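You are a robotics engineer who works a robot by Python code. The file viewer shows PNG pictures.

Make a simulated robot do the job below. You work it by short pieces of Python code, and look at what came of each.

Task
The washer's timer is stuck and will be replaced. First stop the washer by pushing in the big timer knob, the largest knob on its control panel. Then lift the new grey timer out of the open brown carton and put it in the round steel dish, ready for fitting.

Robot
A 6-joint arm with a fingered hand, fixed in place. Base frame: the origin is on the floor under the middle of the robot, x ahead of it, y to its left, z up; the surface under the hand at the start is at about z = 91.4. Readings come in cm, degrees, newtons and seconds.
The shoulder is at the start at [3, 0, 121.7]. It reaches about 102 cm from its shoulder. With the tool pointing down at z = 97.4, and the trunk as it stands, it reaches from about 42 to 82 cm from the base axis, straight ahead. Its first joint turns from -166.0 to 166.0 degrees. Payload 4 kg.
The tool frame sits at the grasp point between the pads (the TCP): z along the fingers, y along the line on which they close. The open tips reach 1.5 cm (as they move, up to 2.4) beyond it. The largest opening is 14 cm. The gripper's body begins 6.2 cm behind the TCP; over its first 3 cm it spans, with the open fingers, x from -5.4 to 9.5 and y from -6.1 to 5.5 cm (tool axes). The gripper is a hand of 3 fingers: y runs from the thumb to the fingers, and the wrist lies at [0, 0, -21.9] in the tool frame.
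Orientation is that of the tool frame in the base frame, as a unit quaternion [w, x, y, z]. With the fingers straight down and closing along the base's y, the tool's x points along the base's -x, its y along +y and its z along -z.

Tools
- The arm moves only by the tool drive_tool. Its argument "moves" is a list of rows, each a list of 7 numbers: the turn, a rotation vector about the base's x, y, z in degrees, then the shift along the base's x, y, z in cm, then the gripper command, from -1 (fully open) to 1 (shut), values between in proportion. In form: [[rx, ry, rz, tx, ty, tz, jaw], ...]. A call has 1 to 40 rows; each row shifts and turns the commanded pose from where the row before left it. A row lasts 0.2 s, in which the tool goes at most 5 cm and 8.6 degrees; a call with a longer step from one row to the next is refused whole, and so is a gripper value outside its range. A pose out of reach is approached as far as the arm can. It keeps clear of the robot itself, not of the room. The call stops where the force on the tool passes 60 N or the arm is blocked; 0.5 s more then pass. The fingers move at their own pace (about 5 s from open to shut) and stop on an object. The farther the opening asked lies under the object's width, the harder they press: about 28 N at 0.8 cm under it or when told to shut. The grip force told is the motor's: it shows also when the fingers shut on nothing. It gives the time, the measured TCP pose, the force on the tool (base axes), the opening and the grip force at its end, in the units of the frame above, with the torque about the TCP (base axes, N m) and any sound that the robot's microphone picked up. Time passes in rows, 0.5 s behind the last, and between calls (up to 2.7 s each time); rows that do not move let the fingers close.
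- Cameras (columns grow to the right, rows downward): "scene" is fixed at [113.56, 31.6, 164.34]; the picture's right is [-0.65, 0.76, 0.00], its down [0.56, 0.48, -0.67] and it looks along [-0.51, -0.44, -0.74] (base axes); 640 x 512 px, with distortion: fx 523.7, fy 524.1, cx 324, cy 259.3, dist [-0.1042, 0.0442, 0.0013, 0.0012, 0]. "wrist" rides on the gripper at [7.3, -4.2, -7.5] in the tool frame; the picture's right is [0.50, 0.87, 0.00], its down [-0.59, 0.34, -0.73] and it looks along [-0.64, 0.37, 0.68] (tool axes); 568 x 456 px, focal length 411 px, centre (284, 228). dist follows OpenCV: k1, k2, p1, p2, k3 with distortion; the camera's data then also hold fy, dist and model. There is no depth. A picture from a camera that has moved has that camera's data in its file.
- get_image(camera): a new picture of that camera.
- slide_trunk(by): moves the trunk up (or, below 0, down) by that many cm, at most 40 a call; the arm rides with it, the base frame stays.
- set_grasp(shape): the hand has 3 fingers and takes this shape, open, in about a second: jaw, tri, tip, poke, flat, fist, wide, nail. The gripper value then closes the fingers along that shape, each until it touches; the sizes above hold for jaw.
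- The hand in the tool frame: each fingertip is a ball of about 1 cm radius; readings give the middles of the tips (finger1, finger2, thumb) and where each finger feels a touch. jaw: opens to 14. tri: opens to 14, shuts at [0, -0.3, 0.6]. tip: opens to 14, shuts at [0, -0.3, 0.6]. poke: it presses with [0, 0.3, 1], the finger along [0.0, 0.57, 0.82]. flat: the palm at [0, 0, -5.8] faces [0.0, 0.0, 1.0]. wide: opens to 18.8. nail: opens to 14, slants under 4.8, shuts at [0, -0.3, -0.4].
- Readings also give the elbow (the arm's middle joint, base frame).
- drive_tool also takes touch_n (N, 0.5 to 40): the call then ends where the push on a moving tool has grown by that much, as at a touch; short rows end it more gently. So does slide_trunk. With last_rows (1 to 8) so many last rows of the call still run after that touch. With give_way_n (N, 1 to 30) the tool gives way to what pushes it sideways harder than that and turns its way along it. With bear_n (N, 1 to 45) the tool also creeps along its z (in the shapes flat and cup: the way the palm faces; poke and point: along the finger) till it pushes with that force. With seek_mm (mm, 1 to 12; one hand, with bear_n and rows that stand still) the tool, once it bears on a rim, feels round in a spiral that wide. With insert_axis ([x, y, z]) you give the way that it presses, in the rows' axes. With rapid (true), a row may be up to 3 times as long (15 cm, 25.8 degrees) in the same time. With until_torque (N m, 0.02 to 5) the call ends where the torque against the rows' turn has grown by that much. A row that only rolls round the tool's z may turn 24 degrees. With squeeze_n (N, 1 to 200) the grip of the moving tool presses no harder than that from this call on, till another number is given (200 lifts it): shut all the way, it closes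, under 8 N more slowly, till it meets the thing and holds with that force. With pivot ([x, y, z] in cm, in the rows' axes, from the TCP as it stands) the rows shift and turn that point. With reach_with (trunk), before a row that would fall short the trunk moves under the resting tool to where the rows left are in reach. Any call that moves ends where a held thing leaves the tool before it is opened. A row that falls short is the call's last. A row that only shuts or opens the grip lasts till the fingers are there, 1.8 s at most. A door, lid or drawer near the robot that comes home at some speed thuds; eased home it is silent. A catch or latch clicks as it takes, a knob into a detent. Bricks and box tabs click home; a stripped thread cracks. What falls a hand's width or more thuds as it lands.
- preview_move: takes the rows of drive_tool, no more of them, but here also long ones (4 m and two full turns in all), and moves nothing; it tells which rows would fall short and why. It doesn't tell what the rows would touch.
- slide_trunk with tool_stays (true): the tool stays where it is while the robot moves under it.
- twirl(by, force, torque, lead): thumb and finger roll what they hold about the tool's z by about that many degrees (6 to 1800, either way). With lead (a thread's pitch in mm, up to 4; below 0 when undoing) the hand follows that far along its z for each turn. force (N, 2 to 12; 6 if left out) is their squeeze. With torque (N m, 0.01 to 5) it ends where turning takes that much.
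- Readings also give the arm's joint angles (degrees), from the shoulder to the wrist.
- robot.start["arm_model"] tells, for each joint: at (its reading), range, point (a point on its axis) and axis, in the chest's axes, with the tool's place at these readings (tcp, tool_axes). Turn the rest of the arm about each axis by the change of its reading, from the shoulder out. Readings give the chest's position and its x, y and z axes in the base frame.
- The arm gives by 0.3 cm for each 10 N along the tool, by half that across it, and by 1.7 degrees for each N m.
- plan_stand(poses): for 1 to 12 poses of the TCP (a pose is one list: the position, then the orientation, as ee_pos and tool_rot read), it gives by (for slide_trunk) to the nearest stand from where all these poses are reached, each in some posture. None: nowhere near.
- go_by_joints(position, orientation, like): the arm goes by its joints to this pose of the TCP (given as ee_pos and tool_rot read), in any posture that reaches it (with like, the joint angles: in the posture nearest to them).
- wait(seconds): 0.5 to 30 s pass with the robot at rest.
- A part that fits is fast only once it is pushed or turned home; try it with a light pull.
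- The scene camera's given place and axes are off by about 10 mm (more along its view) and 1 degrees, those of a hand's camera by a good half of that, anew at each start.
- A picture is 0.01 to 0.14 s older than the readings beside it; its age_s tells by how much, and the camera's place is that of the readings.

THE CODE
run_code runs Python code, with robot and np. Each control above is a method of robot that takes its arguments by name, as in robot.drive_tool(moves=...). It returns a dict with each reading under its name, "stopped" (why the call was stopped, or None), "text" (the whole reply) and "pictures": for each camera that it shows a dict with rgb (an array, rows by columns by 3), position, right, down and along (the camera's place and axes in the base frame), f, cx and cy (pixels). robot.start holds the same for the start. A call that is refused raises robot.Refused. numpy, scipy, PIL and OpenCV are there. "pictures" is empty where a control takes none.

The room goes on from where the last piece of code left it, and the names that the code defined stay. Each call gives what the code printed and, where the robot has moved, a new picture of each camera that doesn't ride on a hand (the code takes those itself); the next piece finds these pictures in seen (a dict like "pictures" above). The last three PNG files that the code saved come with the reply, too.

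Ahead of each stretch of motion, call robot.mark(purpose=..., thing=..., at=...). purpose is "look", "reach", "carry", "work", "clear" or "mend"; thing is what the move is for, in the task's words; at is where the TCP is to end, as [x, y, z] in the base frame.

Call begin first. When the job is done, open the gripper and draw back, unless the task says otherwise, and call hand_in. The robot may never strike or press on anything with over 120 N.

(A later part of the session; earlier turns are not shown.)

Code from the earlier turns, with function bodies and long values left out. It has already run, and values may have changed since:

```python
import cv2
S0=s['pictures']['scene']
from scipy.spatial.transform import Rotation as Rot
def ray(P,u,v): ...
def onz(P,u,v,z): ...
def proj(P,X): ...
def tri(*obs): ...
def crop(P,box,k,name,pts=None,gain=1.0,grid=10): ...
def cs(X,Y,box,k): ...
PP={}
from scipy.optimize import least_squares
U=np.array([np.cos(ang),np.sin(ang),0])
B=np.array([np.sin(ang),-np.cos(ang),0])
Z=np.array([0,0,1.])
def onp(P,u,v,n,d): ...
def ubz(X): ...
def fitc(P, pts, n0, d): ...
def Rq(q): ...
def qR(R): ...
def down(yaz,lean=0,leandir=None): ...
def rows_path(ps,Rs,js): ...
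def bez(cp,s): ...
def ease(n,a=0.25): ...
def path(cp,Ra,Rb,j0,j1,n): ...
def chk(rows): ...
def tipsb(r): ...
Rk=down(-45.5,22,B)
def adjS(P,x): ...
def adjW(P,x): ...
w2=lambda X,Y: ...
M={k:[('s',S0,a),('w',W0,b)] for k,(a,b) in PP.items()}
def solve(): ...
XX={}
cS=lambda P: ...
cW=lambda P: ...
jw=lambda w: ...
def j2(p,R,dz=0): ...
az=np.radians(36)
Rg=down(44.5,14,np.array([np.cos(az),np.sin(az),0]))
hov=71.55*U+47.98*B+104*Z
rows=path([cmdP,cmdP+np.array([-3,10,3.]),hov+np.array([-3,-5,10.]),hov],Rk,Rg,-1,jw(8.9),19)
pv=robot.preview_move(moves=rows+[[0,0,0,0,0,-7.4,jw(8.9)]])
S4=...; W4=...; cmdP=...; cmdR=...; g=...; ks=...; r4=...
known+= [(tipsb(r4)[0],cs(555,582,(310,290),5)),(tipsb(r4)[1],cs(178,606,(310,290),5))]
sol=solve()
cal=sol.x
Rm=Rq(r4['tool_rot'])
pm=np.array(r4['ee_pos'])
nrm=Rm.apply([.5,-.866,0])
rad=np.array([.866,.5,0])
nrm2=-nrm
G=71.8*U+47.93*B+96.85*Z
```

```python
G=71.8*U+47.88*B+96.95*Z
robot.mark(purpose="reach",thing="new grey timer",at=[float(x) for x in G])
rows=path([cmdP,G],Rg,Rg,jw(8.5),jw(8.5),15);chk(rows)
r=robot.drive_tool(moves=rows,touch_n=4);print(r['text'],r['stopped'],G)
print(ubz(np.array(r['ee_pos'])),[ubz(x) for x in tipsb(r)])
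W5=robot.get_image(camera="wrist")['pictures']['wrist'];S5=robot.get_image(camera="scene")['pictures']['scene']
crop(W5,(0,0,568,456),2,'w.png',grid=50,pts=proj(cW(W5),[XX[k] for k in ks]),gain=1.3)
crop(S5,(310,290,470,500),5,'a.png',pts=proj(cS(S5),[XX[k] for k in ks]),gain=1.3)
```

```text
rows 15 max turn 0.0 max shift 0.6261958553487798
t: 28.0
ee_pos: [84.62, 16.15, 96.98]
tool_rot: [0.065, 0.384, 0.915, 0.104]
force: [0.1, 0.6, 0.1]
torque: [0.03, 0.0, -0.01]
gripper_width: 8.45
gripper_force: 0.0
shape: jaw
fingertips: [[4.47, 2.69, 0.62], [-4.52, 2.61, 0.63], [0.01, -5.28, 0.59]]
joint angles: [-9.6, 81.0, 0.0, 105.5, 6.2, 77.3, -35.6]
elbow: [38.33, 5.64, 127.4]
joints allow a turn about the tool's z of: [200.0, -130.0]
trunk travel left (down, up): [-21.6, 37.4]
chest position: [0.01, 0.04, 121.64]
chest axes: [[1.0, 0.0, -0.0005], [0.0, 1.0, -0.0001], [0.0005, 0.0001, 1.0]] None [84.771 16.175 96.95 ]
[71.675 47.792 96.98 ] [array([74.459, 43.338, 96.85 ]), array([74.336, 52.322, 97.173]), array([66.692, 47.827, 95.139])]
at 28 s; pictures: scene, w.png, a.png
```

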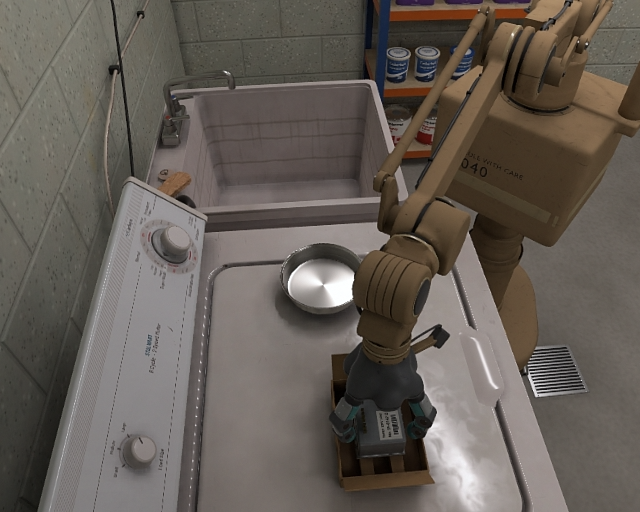

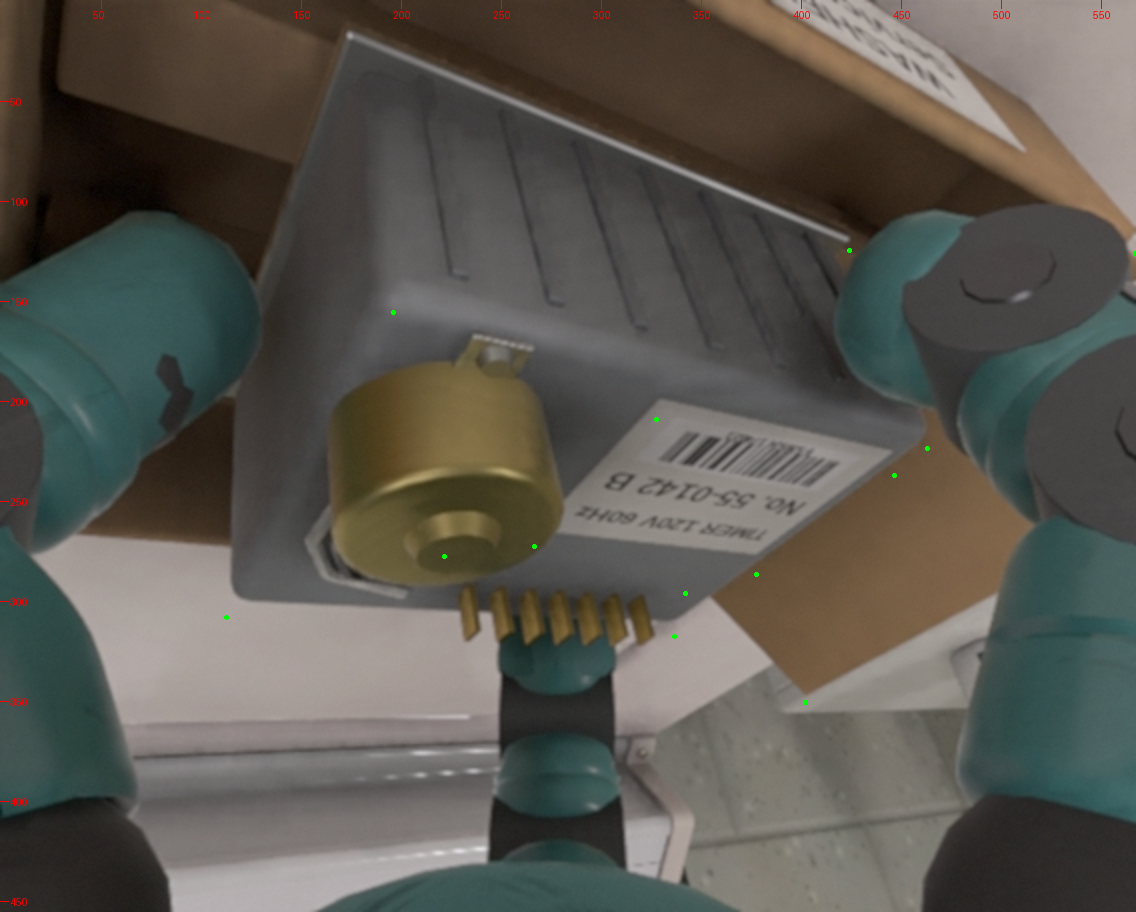

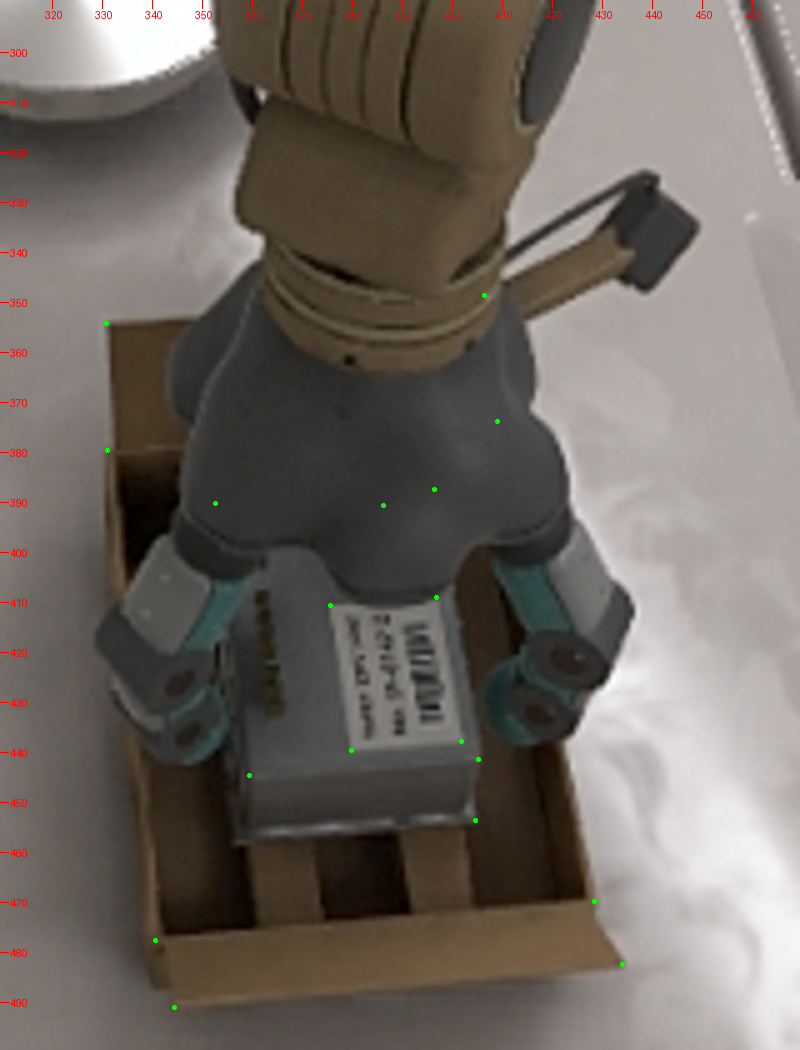

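```python
d=0.1*B+0.05*U-0.3*Z;G2=G+d
robot.mark(purpose="reach",thing="new grey timer",at=[float(x) for x in G2])
r=robot.drive_tool(moves=[[0,0,0,*map(float,d),jw(8.5)],[0,0,0,0,0,0,1],[0,0,0,0,0,0,1],[0,0,0,0,0,0,1]],squeeze_n=18);print(r['text'],r['stopped']);cmdP=G2
print(ubz(np.array(r['ee_pos'])),[ubz(x) for x in tipsb(r)]);r6=r
W6=robot.get_image(camera="wrist")['pictures']['wrist'];S6=robot.get_image(camera="scene")['pictures']['scene']
crop(W6,(0,0,568,456),2,'w.png',grid=50,pts=proj(cW(W6),[XX[k] for k in ks]),gain=1.3)
crop(S6,(310,290,470,500),5,'a.png',pts=proj(cS(S6),[XX[k] for k in ks]),gain=1.3)
bD=(270,230)
Dc=onz(cS(S0),*cs(481,494,bD,9),91.6);print('dish',Dc,ubz(Dc))
print([np.linalg.norm(onz(cS(S0),*cs(*p,bD,9),91.6)-Dc) for p in[(162,500),(797,500),(480,258)]])
for z in(94.5,95,95.5,96):print(z,np.array([np.linalg.norm((onz(cS(S0),*cs(*p,bD,9),z)-Dc)[:2]) for p in[(90,410),(863,400),(480,116),(480,708)]]))
```

```text
t: 30.7
ee_pos: [84.81, 16.02, 96.6]
tool_rot: [0.065, 0.384, 0.915, 0.103]
force: [0.2, 0.7, 0.2]
mean force: [-0.28, -0.23, -0.14]
torque: [-0.02, 0.02, 0.01]
gripper_width: 7.06
gripper_force: 18.0
shape: jaw
fingertips: [[4.13, 2.4, 0.5], [-3.78, 2.19, 0.51], [0.02, -4.52, 0.5]]
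touch: [[3.32, 2.41, 0.59], [-3.11, 2.21, 0.46], [-0.09, -3.64, 0.7]]
joint angles: [-9.5, 82.1, 0.0, 105.0, 6.2, 77.4, -35.7]
elbow: [38.64, 5.83, 126.59]
joints allow a turn about the tool's z of: [200.0, -130.0]
trunk travel left (down, up): [-21.6, 37.4]
chest position: [0.05, 0.05, 121.63]
chest axes: [[1.0, 0.0, -0.0008], [0.0, 1.0, -0.0002], [0.0008, 0.0002, 1.0]] None
[71.719 48.018 96.6  ] [array([74.192, 43.901, 96.523]), array([73.947, 51.806, 96.778]), array([67.449, 48.037, 95.036])]
dish [68.467 -7.823 91.6  ] [43.351 53.569 91.6  ]
[np.float64(6.392776425349075), np.float64(6.320573737527997), np.float64(6.378556728901027)]
94.5 [7.621 7.504 7.707 7.497]
95 [7.582 7.474 7.224 7.871]
95.5 [7.569 7.468 6.742 8.245]
96 [7.579 7.487 6.26  8.619]
at 31 s; pictures: scene, w.png, a.png
```

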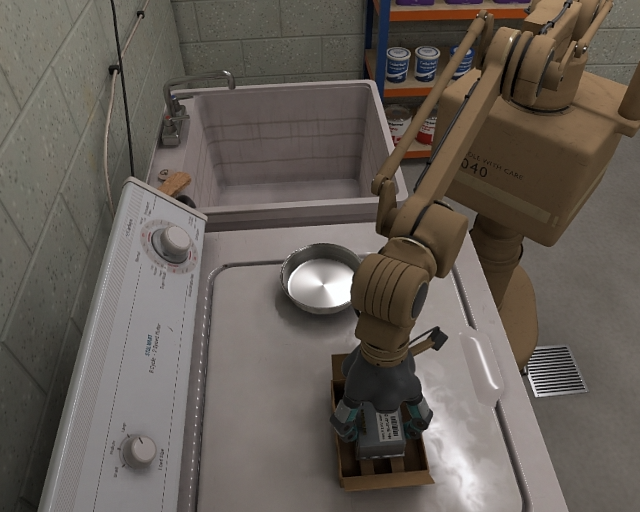

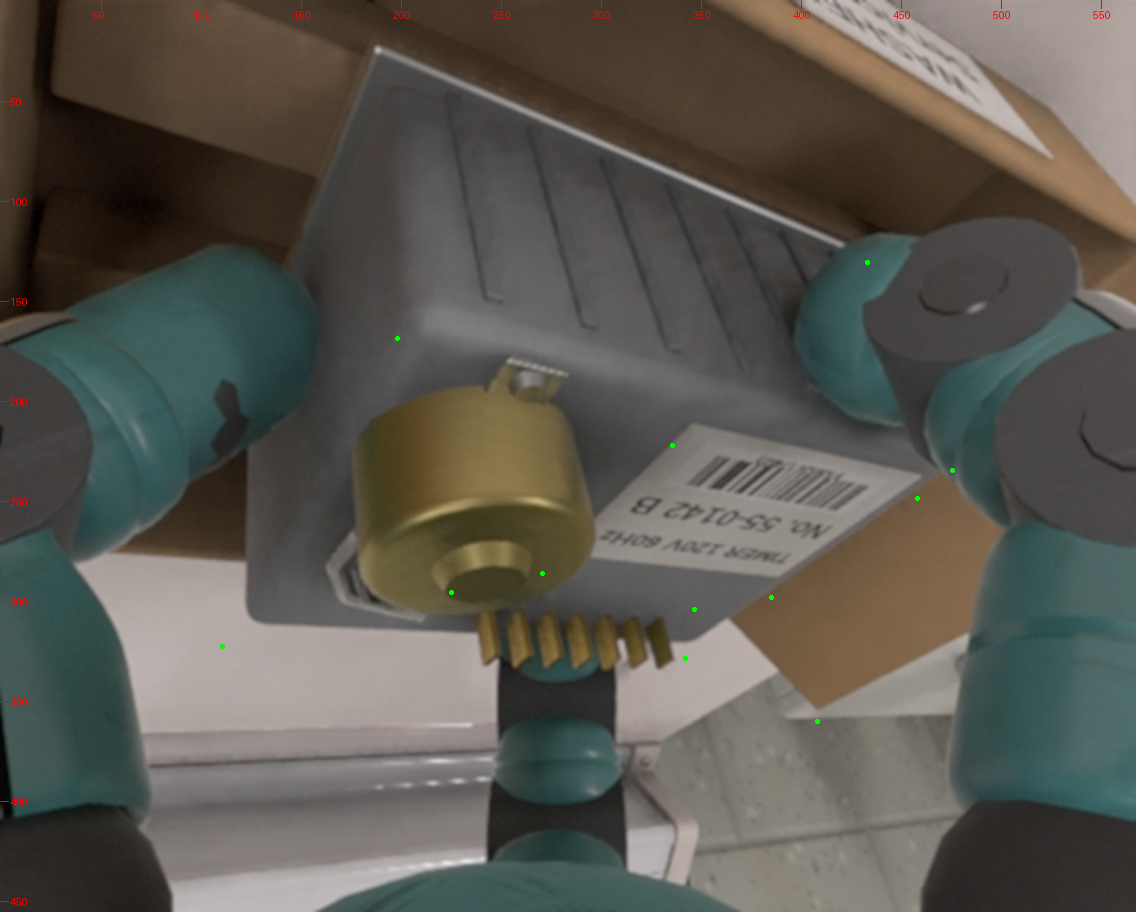

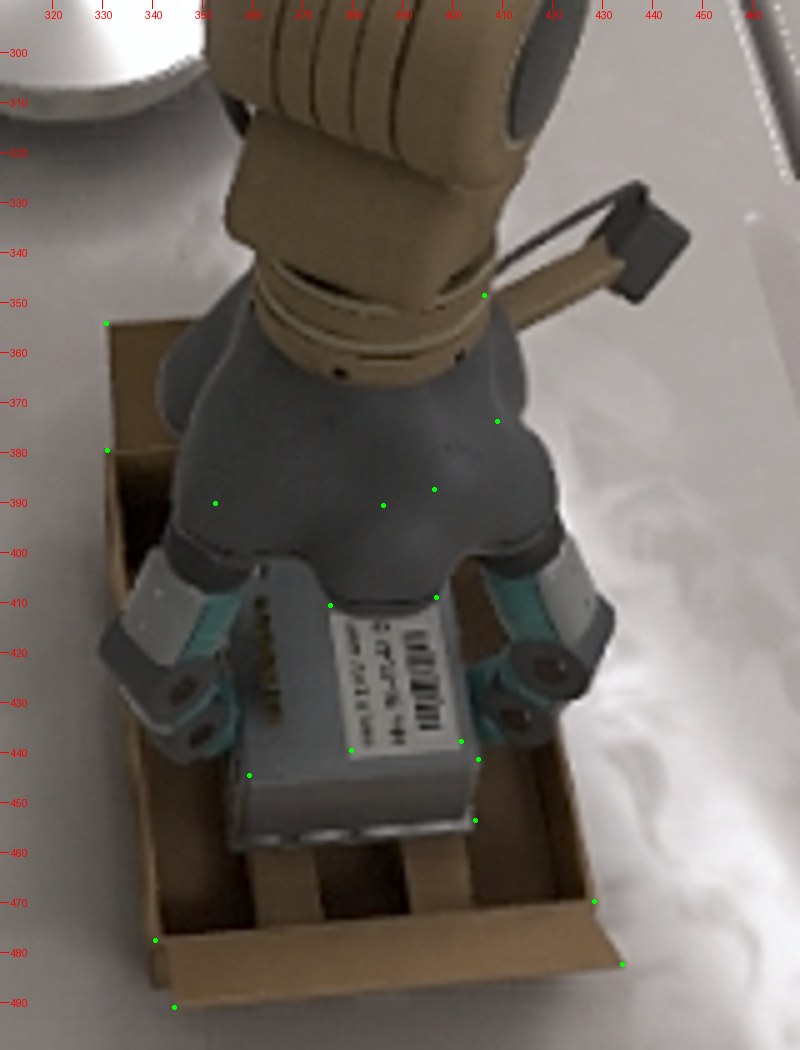

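```python
L=cmdP+9.5*Z-0.8*U
robot.mark(purpose="carry",thing="new grey timer",at=[float(x) for x in L])
rows=path([cmdP,cmdP+3.2*Z,cmdP+6.4*Z,L],Rg,Rg,1,1,10);chk(rows)
r=robot.drive_tool(moves=rows);print(r['text'],r['stopped']);cmdP=L;r7=r
W7=robot.get_image(camera="wrist")['pictures']['wrist'];S7=robot.get_image(camera="scene")['pictures']['scene']
crop(W7,(0,0,568,456),2,'w.png',grid=50,gain=1.3)
crop(S7,(310,290,470,500),5,'a.png',gain=1.5)
```

```text
rows 10 max turn 0.0 max shift 1.261983226367332
t: 33.2
ee_pos: [84.32, 15.2, 106.18]
tool_rot: [0.065, 0.384, 0.915, 0.104]
force: [-0.2, -0.1, -2.4]
torque: [-0.01, -0.02, -0.02]
gripper_width: 7.05
gripper_force: 18.0
shape: jaw
fingertips: [[4.13, 2.4, 0.5], [-3.78, 2.19, 0.51], [0.02, -4.52, 0.5]]
touch: [[3.3, 2.41, 0.56], [-3.16, 2.27, 0.47], [0.0, -3.71, 0.71]]
joint angles: [-9.1, 72.2, 0.0, 98.8, 6.3, 77.4, -36.1]
elbow: [37.4, 5.59, 132.94]
joints allow a turn about the tool's z of: [200.0, -130.0]
trunk travel left (down, up): [-21.6, 37.4]
chest position: [0.04, 0.04, 121.63]
chest axes: [[1.0, 0.0, -0.0006], [0.0, 1.0, -0.0001], [0.0006, 0.0001, 1.0]] None
at 33 s; pictures: scene, w.png, a.png
```

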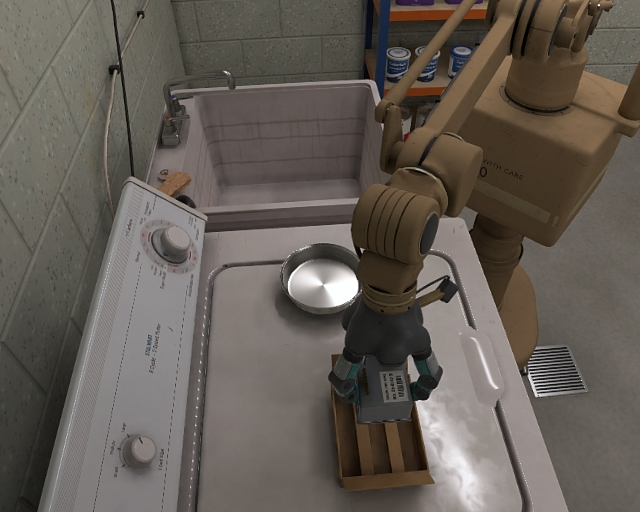

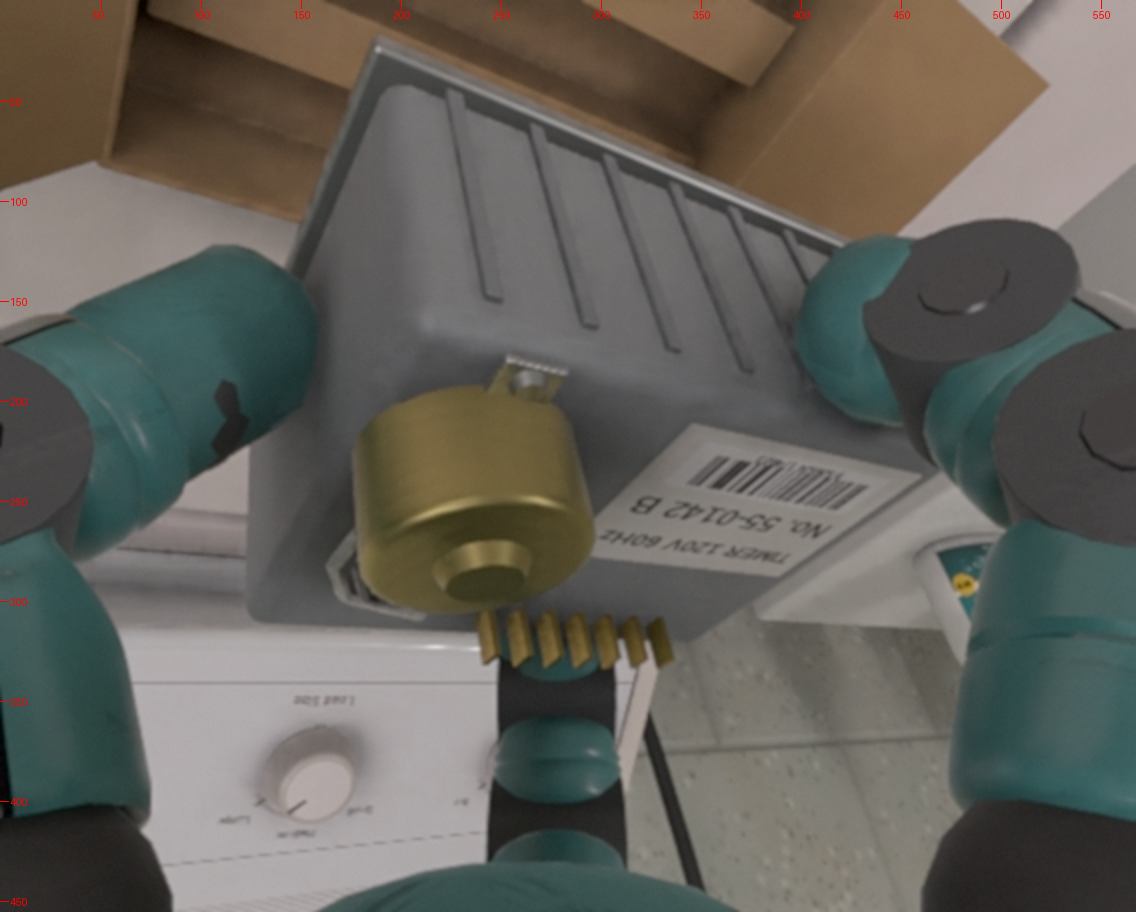

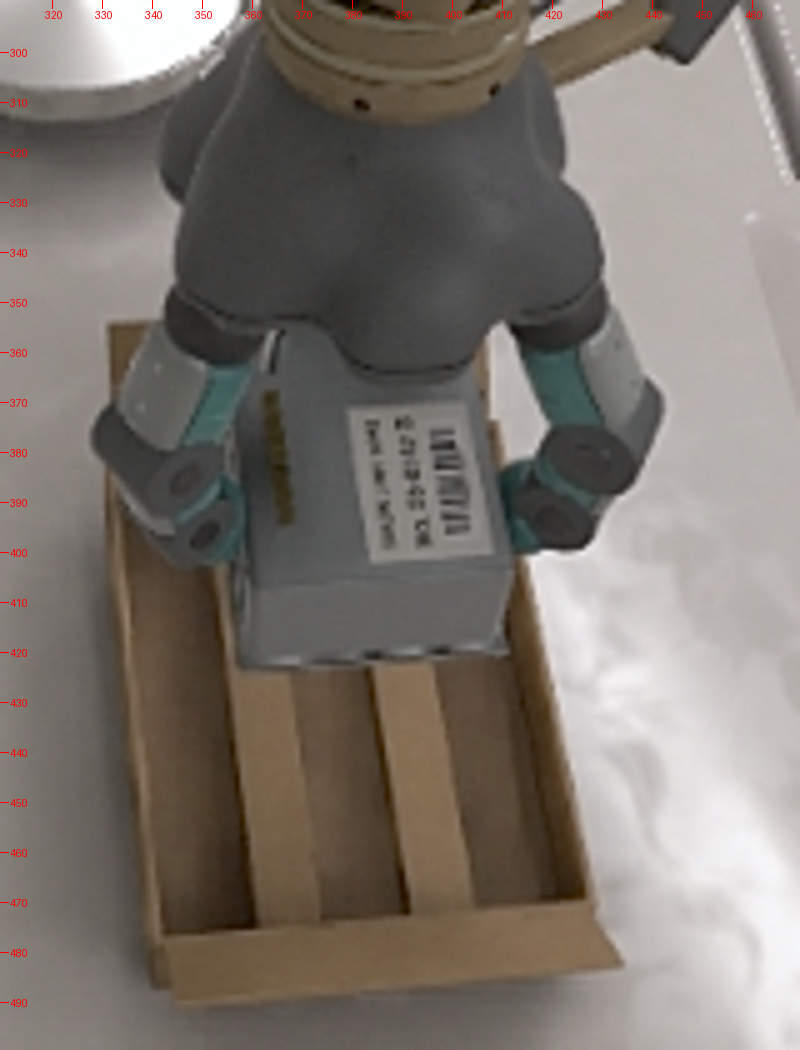

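```python
H=43.35*U+53.65*B+99*Z
robot.mark(purpose="carry",thing="new grey timer",at=[float(x) for x in H])
rows=path([cmdP,cmdP-10*U+1*B+1*Z,H+8*Z,H],Rg,Rg,1,1,17);chk(rows)
pv=robot.preview_move(moves=rows+[[0,0,0,0,0,-5,1]]);print(pv['text'])
if 'every row' in pv['text']:
    r=robot.drive_tool(moves=rows);print(r['text'],r['stopped']);cmdP=H;r8=r
    W8=robot.get_image(camera="wrist")['pictures']['wrist'];S8=robot.get_image(camera="scene")['pictures']['scene']
    th=np.radians(np.arange(0,360,10));circ=lambda c,R_,z:np.stack([c[0]+R_*np.cos(th),c[1]+R_*np.sin(th),z+0*th],1)
    pts=np.r_[circ(Dc,6.36,91.6),circ(Dc,7.57,94.6)]
    crop(W8,(0,0,568,456),2,'w.png',grid=50,gain=1.3,pts=proj(cW(W8),pts))
    crop(S8,(260,180,390,330),7,'a.png',gain=1.3)
```

```text
rows 17 max turn 0.0 max shift 2.950071016490802
every row is in reach
fingertips at the last pose, as now bent (base frame): [[67.3, -3.3, 94.0], [72.7, -9.1, 94.3], [65.4, -11.0, 92.5]]
t: 37.1
ee_pos: [68.29, -8.07, 99.17]
tool_rot: [0.065, 0.384, 0.915, 0.104]
force: [-0.1, 1.3, -2.5]
torque: [0.0, 0.01, 0.01]
gripper_width: 7.05
gripper_force: 17.6
shape: jaw
fingertips: [[4.13, 2.4, 0.5], [-3.78, 2.19, 0.51], [0.02, -4.52, 0.5]]
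touch: [[3.23, 2.43, 0.47], [-3.15, 2.19, 0.54], [-0.02, -3.7, 0.74]]
joint angles: [10.3, 51.2, 0.0, 135.5, 10.2, 80.2, -55.6]
elbow: [30.92, -5.25, 144.43]
joints allow a turn about the tool's z of: [220.0, -110.0]
trunk travel left (down, up): [-21.6, 37.4]
chest position: [0.02, 0.03, 121.64]
chest axes: [[1.0, 0.0, -0.0006], [0.0, 1.0, 0.0], [0.0006, 0.0, 1.0]] None
at 37 s; pictures: scene, w.png, a.png
```

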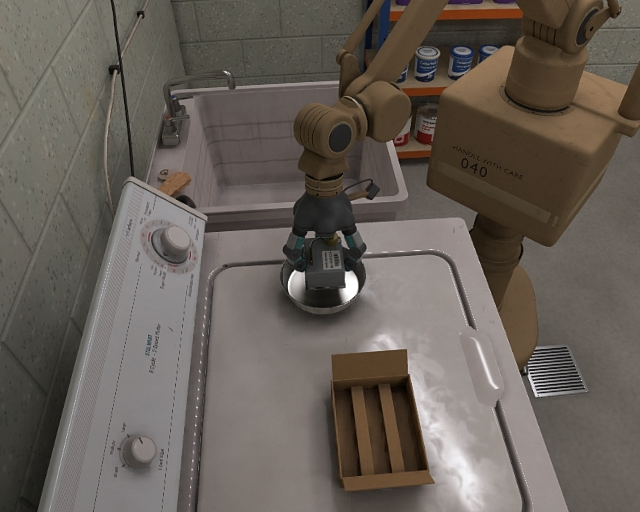

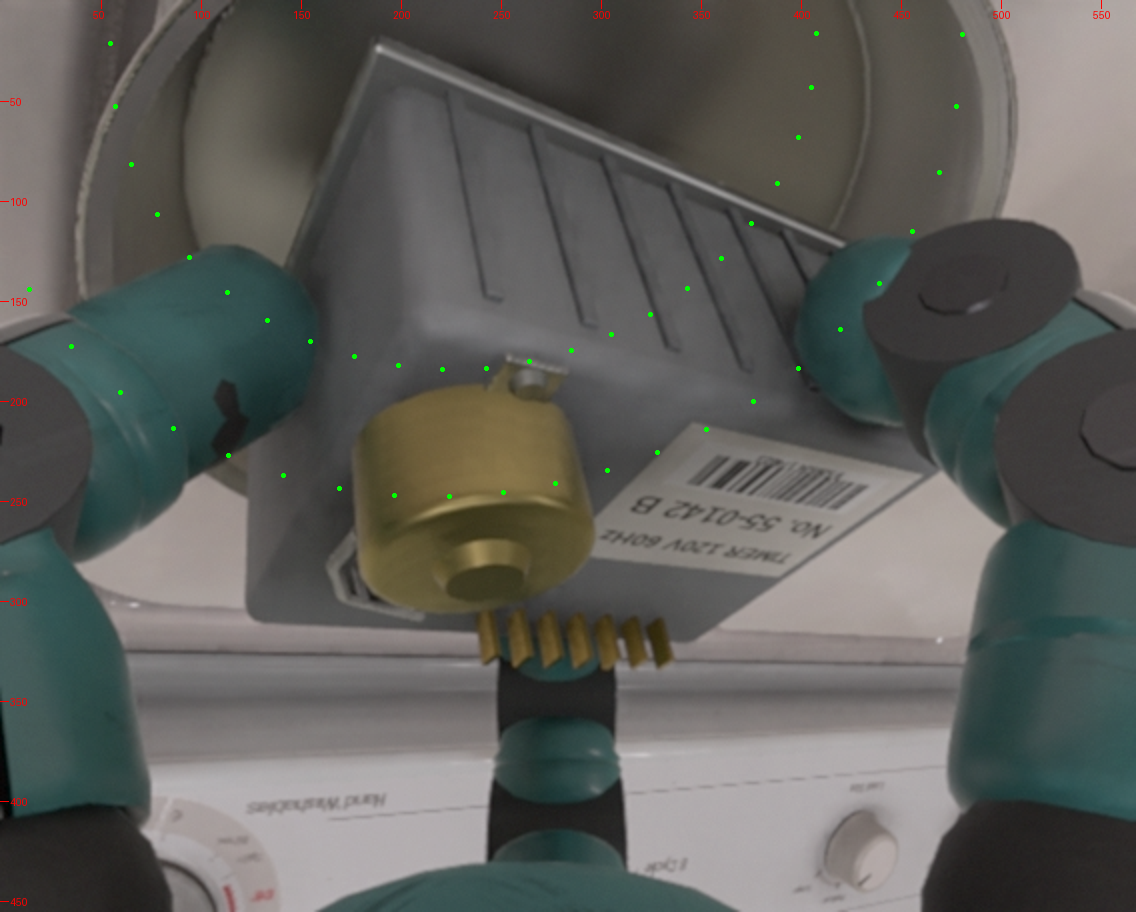

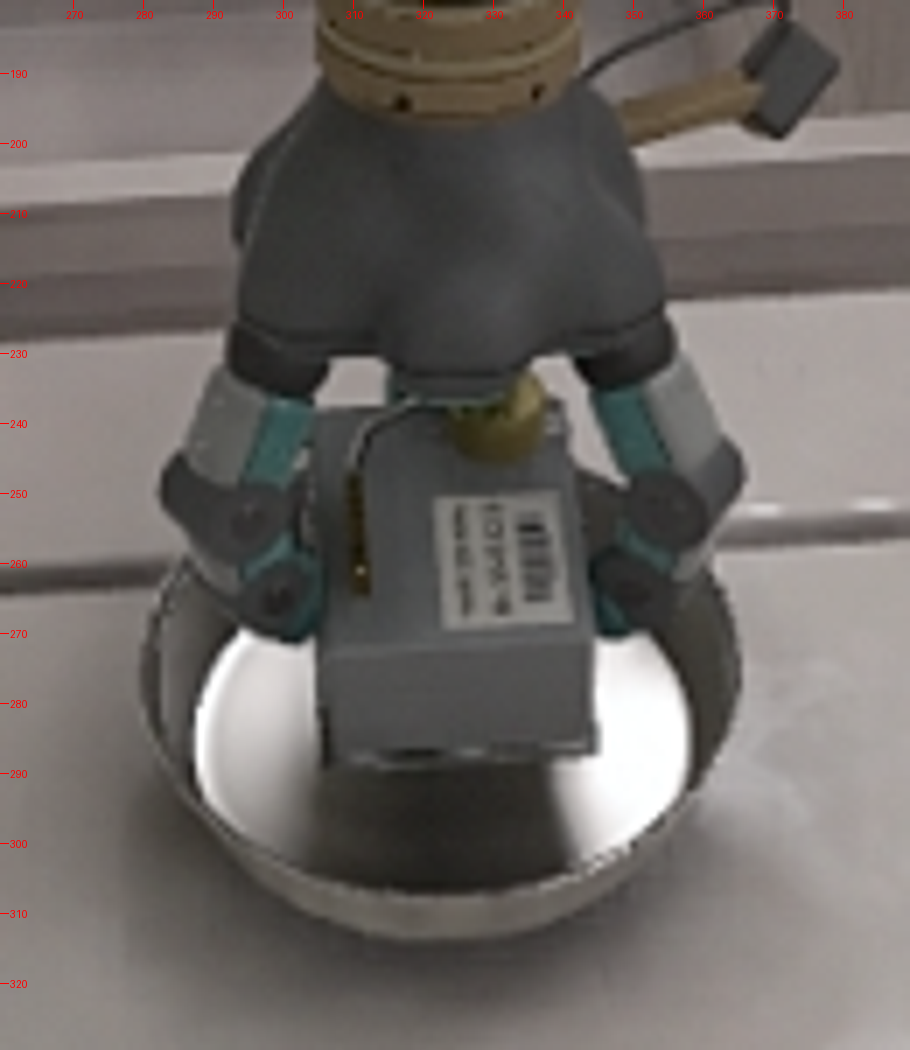

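```python
rimW=[(165,0),(117,80),(86,160),(77,240),(80,295),(992,0),(1012,60),(1016,120),(1004,200),(225,480)]
flW=[(215,20),(195,80),(184,150),(190,220),(853,0),(866,70),(860,150),(835,222)]
rimS=[(90,410),(863,400),(480,116),(480,708),(170,228),(790,232),(170,600),(790,595)]
flS=[(162,500),(797,500),(480,258),(250,338),(700,330)]
def f(x):
    res=[]
    for P,pts,z,R_ in [(cW(W8),[w2(*p) for p in rimW],x[2],x[3]),(cW(W8),[w2(*p) for p in flW],x[4],x[5]),(cS(S0),[cs(*p,bD,9) for p in rimS],x[2],x[3]),(cS(S0),[cs(*p,bD,9) for p in flS],x[4],x[5])]:
        res+=[np.linalg.norm(onz(P,*p,z)[:2]-x[:2])-R_ for p in pts]
    return res
s=least_squares(f,[68.5,-7.8,94.6,7.5,91.6,6.3]);print(s.x,s.fun);D=np.array([s.x[0],s.x[1],s.x[4]]);print(ubz(D),ubz(np.array(r8['ee_pos'])))
b8=(260,180)
for nm,a,b in [('lab2',(558,491),(693,423)),('lab3',(573,622),(921,476)),('lab4',(444,627),(780,575)),('nearL',(329,645),(690,640))]:
    X,e_=tri((cS(S8),*cs(*a,b8,7)),(cW(W8),*w2(*b)));print(nm,ubz(X),e_)
```

```text
[69.297 -7.198 95.766  7.425 92.867  6.234] [-0.009 -0.06  -0.063 -0.068 -0.021 -0.084 -0.072 -0.078 -0.047 -0.06
  0.03  -0.02  -0.012  0.039 -0.006 -0.041 -0.022  0.056 -0.018  0.023
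  0.099 -0.017  0.137  0.13   0.04   0.17  -0.029  0.055  0.032 -0.048
 -0.034]
[44.381 53.704 92.867] [43.052 53.621 99.17 ]
lab2 [ 43.096  50.736 100.258] [0.04, 0.04]
lab3 [ 47.263  50.795 100.235] [0.07, 0.07]
lab4 [ 47.244  53.742 100.272] [0.0, 0.0]
nearL [ 47.511  56.438 100.191] [0.01, 0.01]
at 37 s; pictures: none, as the robot has not moved
```

```python
sh=1.1*U+0.25*B
E=cmdP+sh-3.9*Z
robot.mark(purpose="carry",thing="new grey timer",at=[float(x) for x in cmdP+sh-3.3*Z])
rows=[[0,0,0,*map(float,sh*k-0.3*Z),1] for k in(.3,.3,.25,.15)]+[[0,0,0,0,0,-0.3,1]]*4+[[0,0,0,0,0,-0.15,1]]*12
r=robot.drive_tool(moves=rows,touch_n=3.5);print(r['text'],r['stopped']);r9=r
print(ubz(np.array(r['ee_pos'])))
W9=robot.get_image(camera="wrist")['pictures']['wrist'];S9=robot.get_image(camera="scene")['pictures']['scene']
pts=np.r_[circ(D,6.23,92.87),circ(D,7.42,95.77)]
crop(W9,(0,0,568,456),2,'w.png',grid=50,gain=1.3,pts=proj(cW(W9),pts))
crop(S9,(260,180,390,330),7,'a.png',gain=1.3)
```

```text
t: 39.0
ee_pos: [69.28, -7.47, 97.52]
tool_rot: [0.065, 0.384, 0.915, 0.104]
force: [0.7, 0.6, -2.7]
torque: [-0.02, 0.0, 0.01]
gripper_width: 7.06
gripper_force: 17.2
shape: jaw
fingertips: [[4.13, 2.4, 0.5], [-3.78, 2.19, 0.51], [0.02, -4.52, 0.5]]
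touch: [[3.44, 2.4, 0.48], [-3.02, 2.24, 0.53], [0.01, -3.72, 0.79]]
joint angles: [9.6, 54.1, 0.0, 136.1, 10.1, 80.0, -54.9]
elbow: [31.99, -4.98, 143.05]
joints allow a turn about the tool's z of: [220.0, -110.0]
trunk travel left (down, up): [-21.6, 37.4]
chest position: [0.01, 0.02, 121.63]
chest axes: [[1.0, 0.0, -0.0004], [0.0, 1.0, 0.0], [0.0004, 0.0, 1.0]]
stopped in row 7: the force on the tool changed by as much as was asked; the commanded pose now lies on the row's line, as far along as the tool got stopped in row 7: the force on the tool changed by as much as was asked; the commanded pose now lies on the row's line, as far along as the tool got
[44.178 53.887 97.52 ]
at 39 s; pictures: scene, w.png, a.png
```

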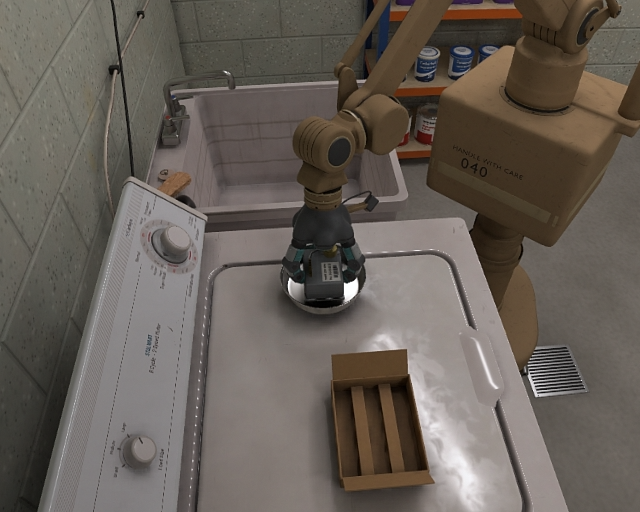

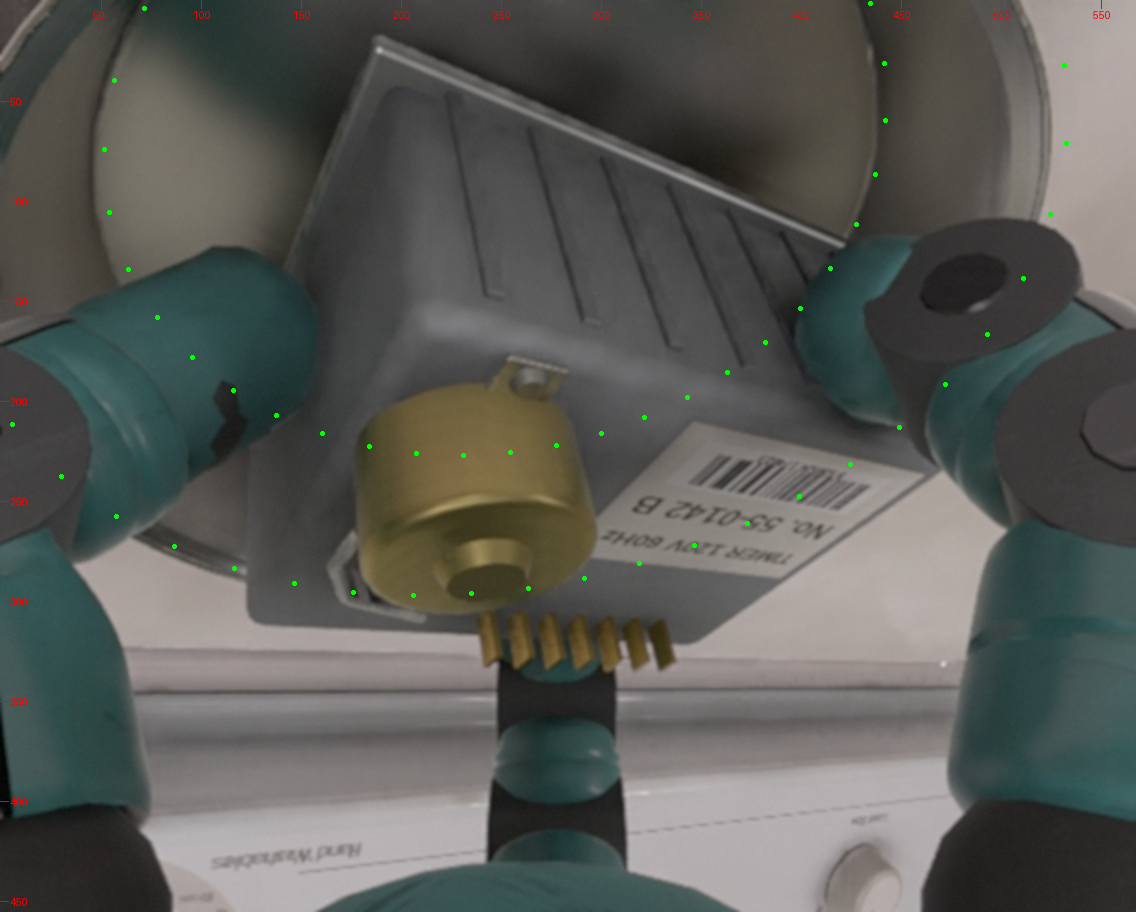

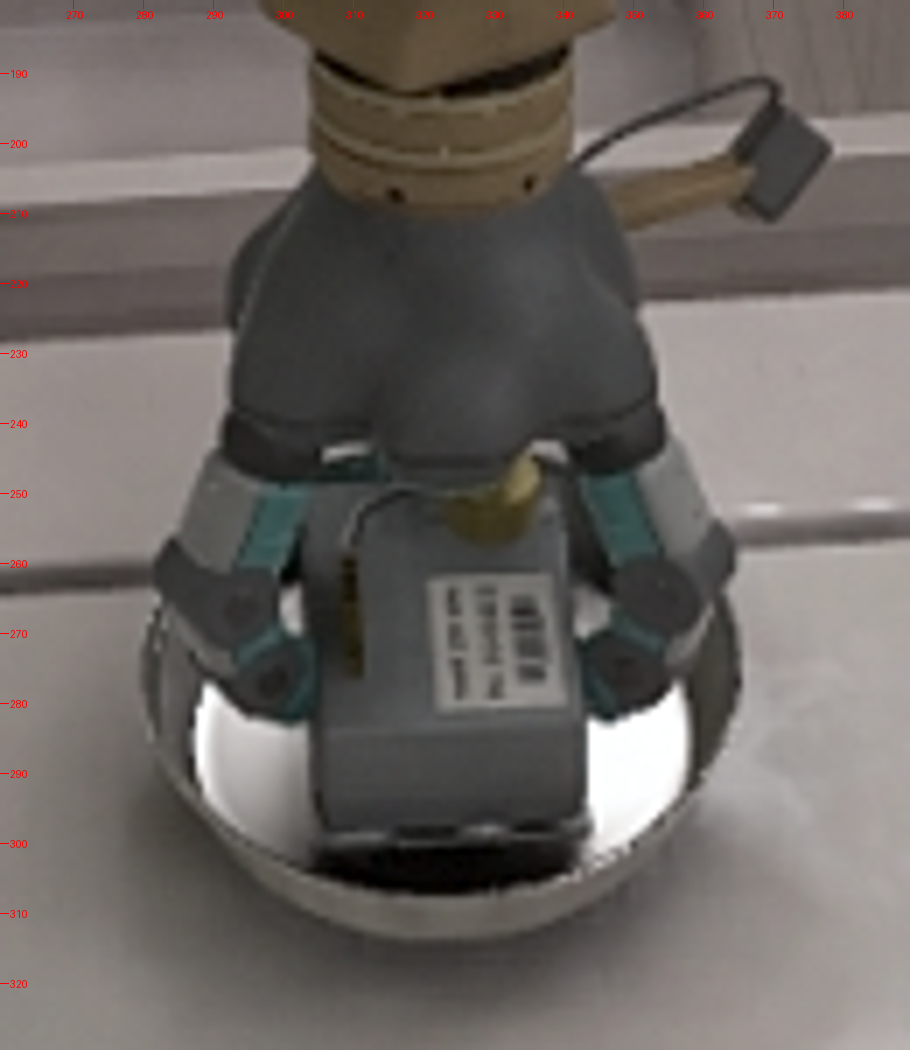

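```python
cand=[uu*U+53.68*B+z*Z for uu in(43.2,44.7,46.2) for z in(92.85,92,91.15)]
print(proj(cW(W9),cand)*2)
crop(W9,(100,0,480,160),3,'a.png',gain=2.0,grid=20,pts=proj(cW(W9),cand))
crop(W8,(100,0,480,160),3,'b.png',gain=2.0,grid=20)
g8=cv2.cvtColor(W8['rgb'],cv2.COLOR_RGB2GRAY);g9=cv2.cvtColor(W9['rgb'],cv2.COLOR_RGB2GRAY);g7=cv2.cvtColor(W7['rgb'],cv2.COLOR_RGB2GRAY)
p=np.float32([w2(*q) for q in[(380,45),(693,423),(900,476),(780,575),(650,505),(535,370),(490,660),(660,660)]]).reshape(-1,1,2)
print(cv2.calcOpticalFlowPyrLK(g8,g9,p,None,maxLevel=0)[0][:,0]-p[:,0]);print(cv2.calcOpticalFlowPyrLK(g7,g8,p,None,maxLevel=0)[0][:,0]-p[:,0])
```

```text
[[458.979 221.472]
 [452.761 187.923]
 [446.943 156.534]
 [538.319 247.02 ]
 [529.937 214.461]
 [522.067 183.888]
 [609.358 269.894]
 [599.28  238.304]
 [589.786 208.547]]
[[ 0.32   0.425]
 [ 0.535 -0.563]
 [ 1.192 -0.246]
 [ 0.733  0.468]
 [ 0.78   0.12 ]
 [ 0.517 -0.426]
 [ 0.696  1.197]
 [ 0.9    0.454]]
[[-1.277  0.787]
 [ 0.228  0.471]
 [ 1.35  -0.92 ]
 [-1.704 -0.172]
 [-0.002 -0.167]
 [ 0.537 -0.675]
 [-2.41   2.234]
 [-0.433  0.727]]
at 39 s; pictures: a.png, b.png
```

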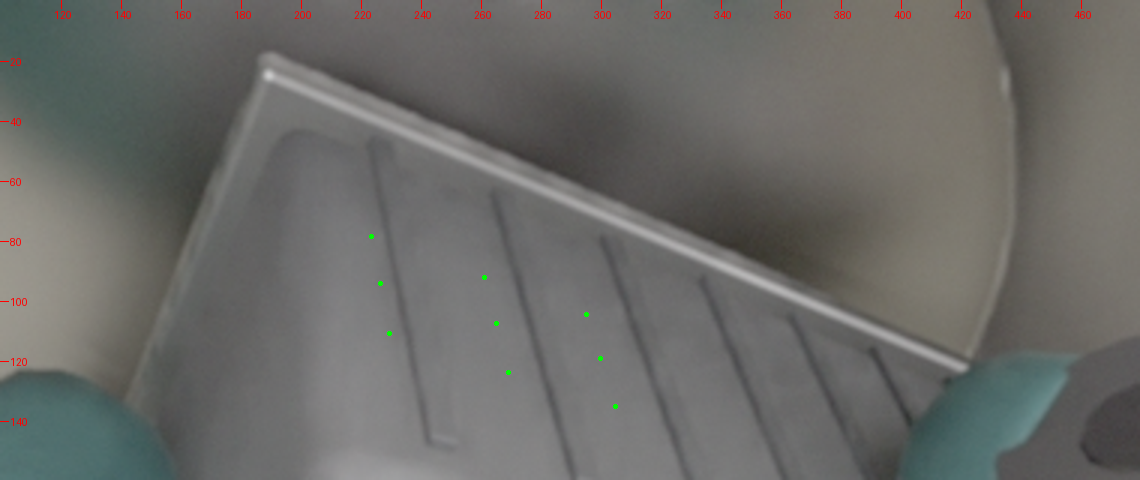

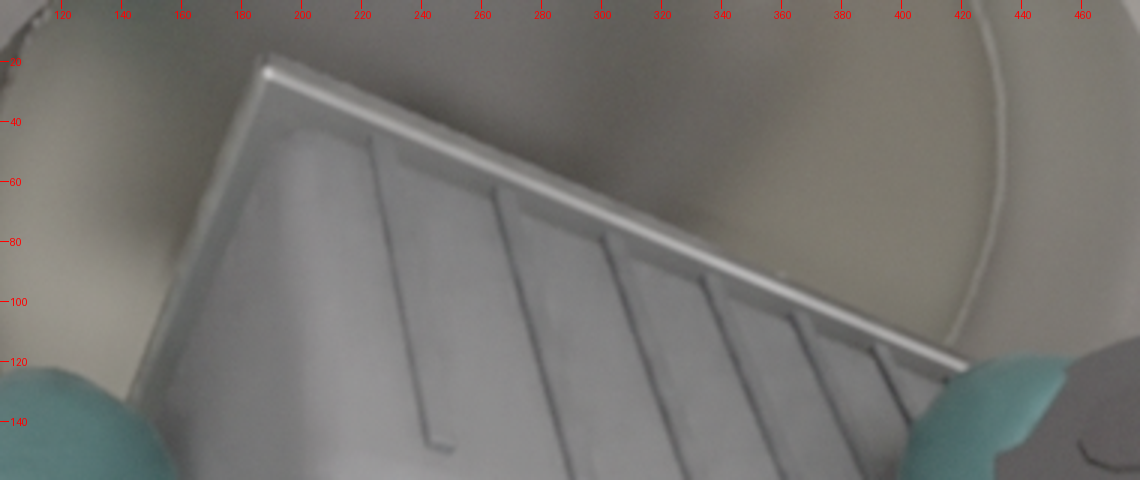

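```python
robot.mark(purpose="carry",thing="new grey timer",at=[69.28,-7.47,97.3])
r=robot.drive_tool(moves=[[0,0,0,0,0,-0.125,1]]*2+[[0,0,0,0,0,0,1]]*3);print(r['text'])
F=np.array(r['mean force']);Tq=np.array(r['torque']);print(ubz(F),ubz(Tq),[ubz(x) for x in tipsb(r)])
W10=robot.get_image(camera="wrist")['pictures']['wrist']
crop(W10,(0,0,568,456),2,'w.png',grid=50,gain=1.3,pts=proj(cW(W10),pts))
```

```text
t: 40.5
ee_pos: [69.3, -7.44, 97.49]
tool_rot: [0.065, 0.384, 0.915, 0.104]
force: [-0.3, -0.4, 0.5]
mean force: [-0.34, 0.14, 0.64]
torque: [-0.01, 0.01, 0.01]
gripper_width: 7.1
gripper_force: 18.5
shape: jaw
fingertips: [[4.13, 2.4, 0.5], [-3.78, 2.19, 0.51], [0.02, -4.52, 0.5]]
touch: [[3.39, 2.43, 0.46], [-3.14, 2.18, 0.44], [-0.02, -3.75, 0.66]]
joint angles: [9.5, 54.2, 0.0, 136.1, 10.1, 80.1, -54.9]
elbow: [32.2, -4.82, 142.87]
joints allow a turn about the tool's z of: [220.0, -110.0]
trunk travel left (down, up): [-21.6, 37.4]
chest position: [-0.01, 0.02, 121.64]
chest axes: [[1.0, 0.0, -0.0002], [0.0, 1.0, 0.0], [0.0002, 0.0, 1.0]]
[-0.144 -0.338  0.64 ] [-0.    -0.014  0.01 ] [array([46.685, 49.762, 97.42 ]), array([46.442, 57.667, 97.669]), array([39.946, 53.898, 95.918])]
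at 41 s; pictures: scene, w.png
```

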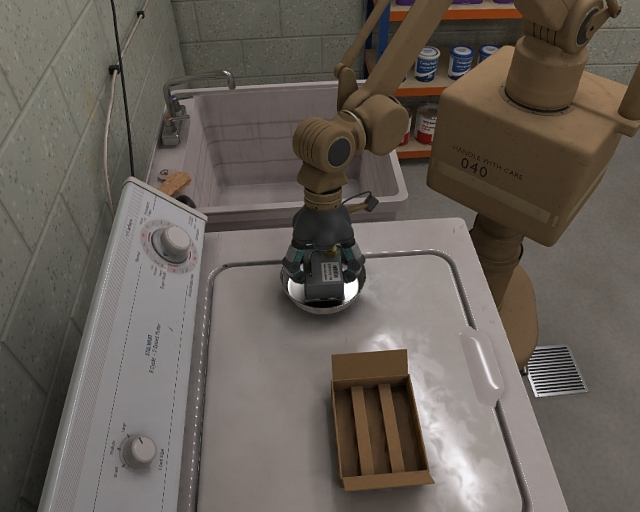

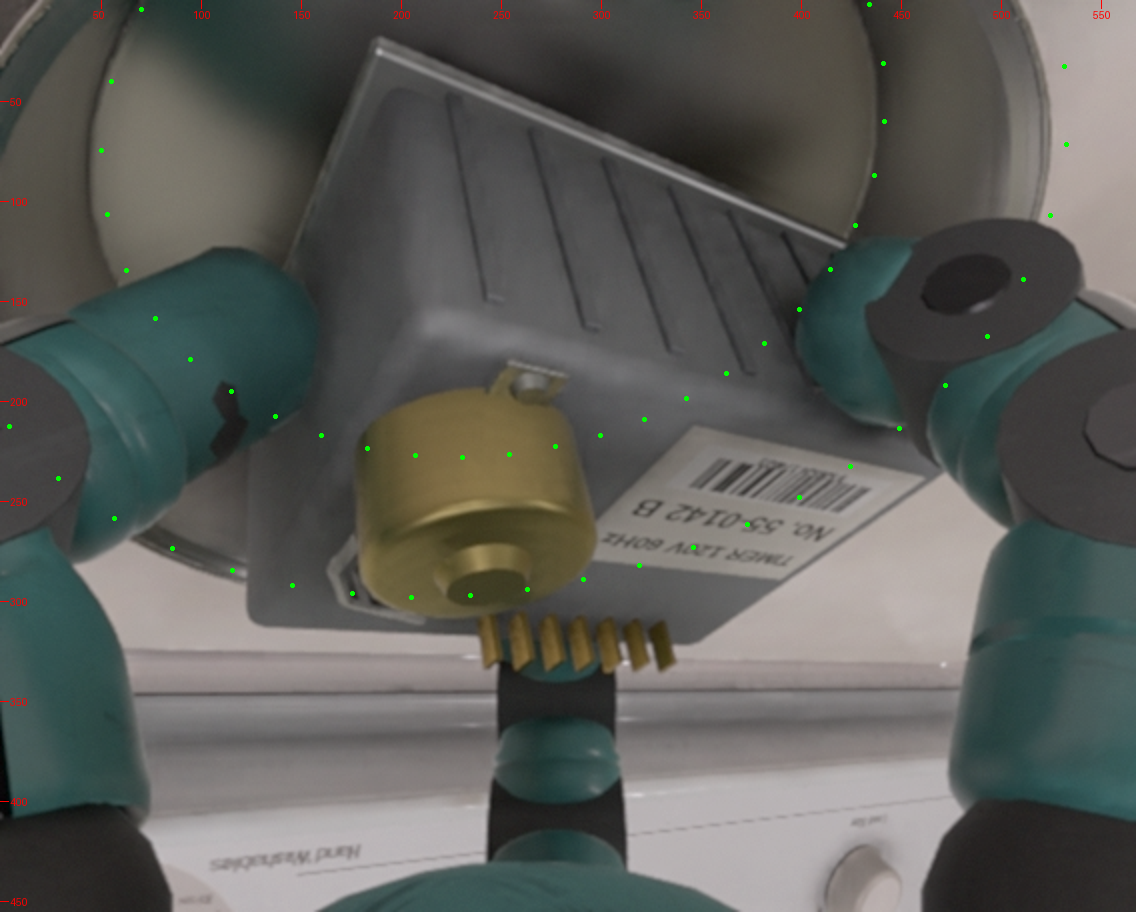

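```python
pv_=0.8*U-0.2*B-4.65*Z
pc=np.array(r['ee_pos'])
endp=pc+pv_-0.8*U-Rot.from_rotvec(-B*np.radians(22)).apply(pv_)
print(robot.preview_move(moves=[[*map(float,-B*25),*map(float,endp-pc),1]])['text'])
robot.mark(purpose="carry",thing="new grey timer",at=[float(x) for x in endp])
rows=[[*map(float,-B*2.2),*map(float,-0.1*U),1]]*8+[[*map(float,-B*1.0),0,0,0,1]]*8
r=robot.drive_tool(moves=rows,pivot=[float(x) for x in pv_],until_torque=0.15,touch_n=6);print(r['text'])
print('turned',ubz(np.degrees((Rq(r['tool_rot'])*Rg.inv()).as_rotvec())),ubz(np.array(r['ee_pos'])),ubz(np.array(r['force'])),ubz(np.array(r['torque'])),[ubz(x) for x in tipsb(r)])
W11=robot.get_image(camera="wrist")['pictures']['wrist'];S11=robot.get_image(camera="scene")['pictures']['scene']
crop(W11,(0,0,568,456),2,'w.png',grid=50,gain=1.3,pts=proj(cW(W11),pts))
crop(S11,(260,180,390,330),7,'a.png',gain=1.3)
```

```text
every row is in reach
fingertips at the last pose, as now bent (base frame): [[68.8, -2.2, 96.1], [74.3, -7.9, 96.4], [66.9, -9.9, 97.5]]
t: 44.5
ee_pos: [69.94, -6.78, 97.58]
tool_rot: [-0.004, 0.384, 0.922, -0.05]
force: [-0.1, 0.0, -1.7]
torque: [-0.02, -0.1, 0.0]
gripper_width: 7.09
gripper_force: 17.9
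shape: jaw
fingertips: [[4.13, 2.4, 0.5], [-3.78, 2.19, 0.51], [0.02, -4.52, 0.5]]
touch: [[3.28, 2.42, 0.5], [-3.14, 2.22, 0.49], [0.09, -3.72, 0.7]]
joint angles: [4.0, 59.9, 0.0, 127.6, -5.4, 92.3, -48.9]
elbow: [34.17, -2.31, 140.02]
joints allow a turn about the tool's z of: [220.0, -120.0]
trunk travel left (down, up): [-21.6, 37.4]
chest position: [0.0, 0.02, 121.63]
chest axes: [[1.0, 0.0001, -0.0004], [-0.0001, 1.0, 0.0], [0.0004, 0.0, 1.0]]
stopped in row 12: the torque grew by the amount asked; the commanded pose is now the measured one
turned [  0.25  -19.311  -0.039] [45.133 53.857 97.58 ] [-0.071 -0.07  -1.7  ] [-0.084  0.057  0.   ] [array([47.448, 49.737, 96.726]), array([47.288, 57.644, 96.981]), array([40.585, 53.868, 97.513])]
at 45 s; pictures: scene, w.png, a.png
```

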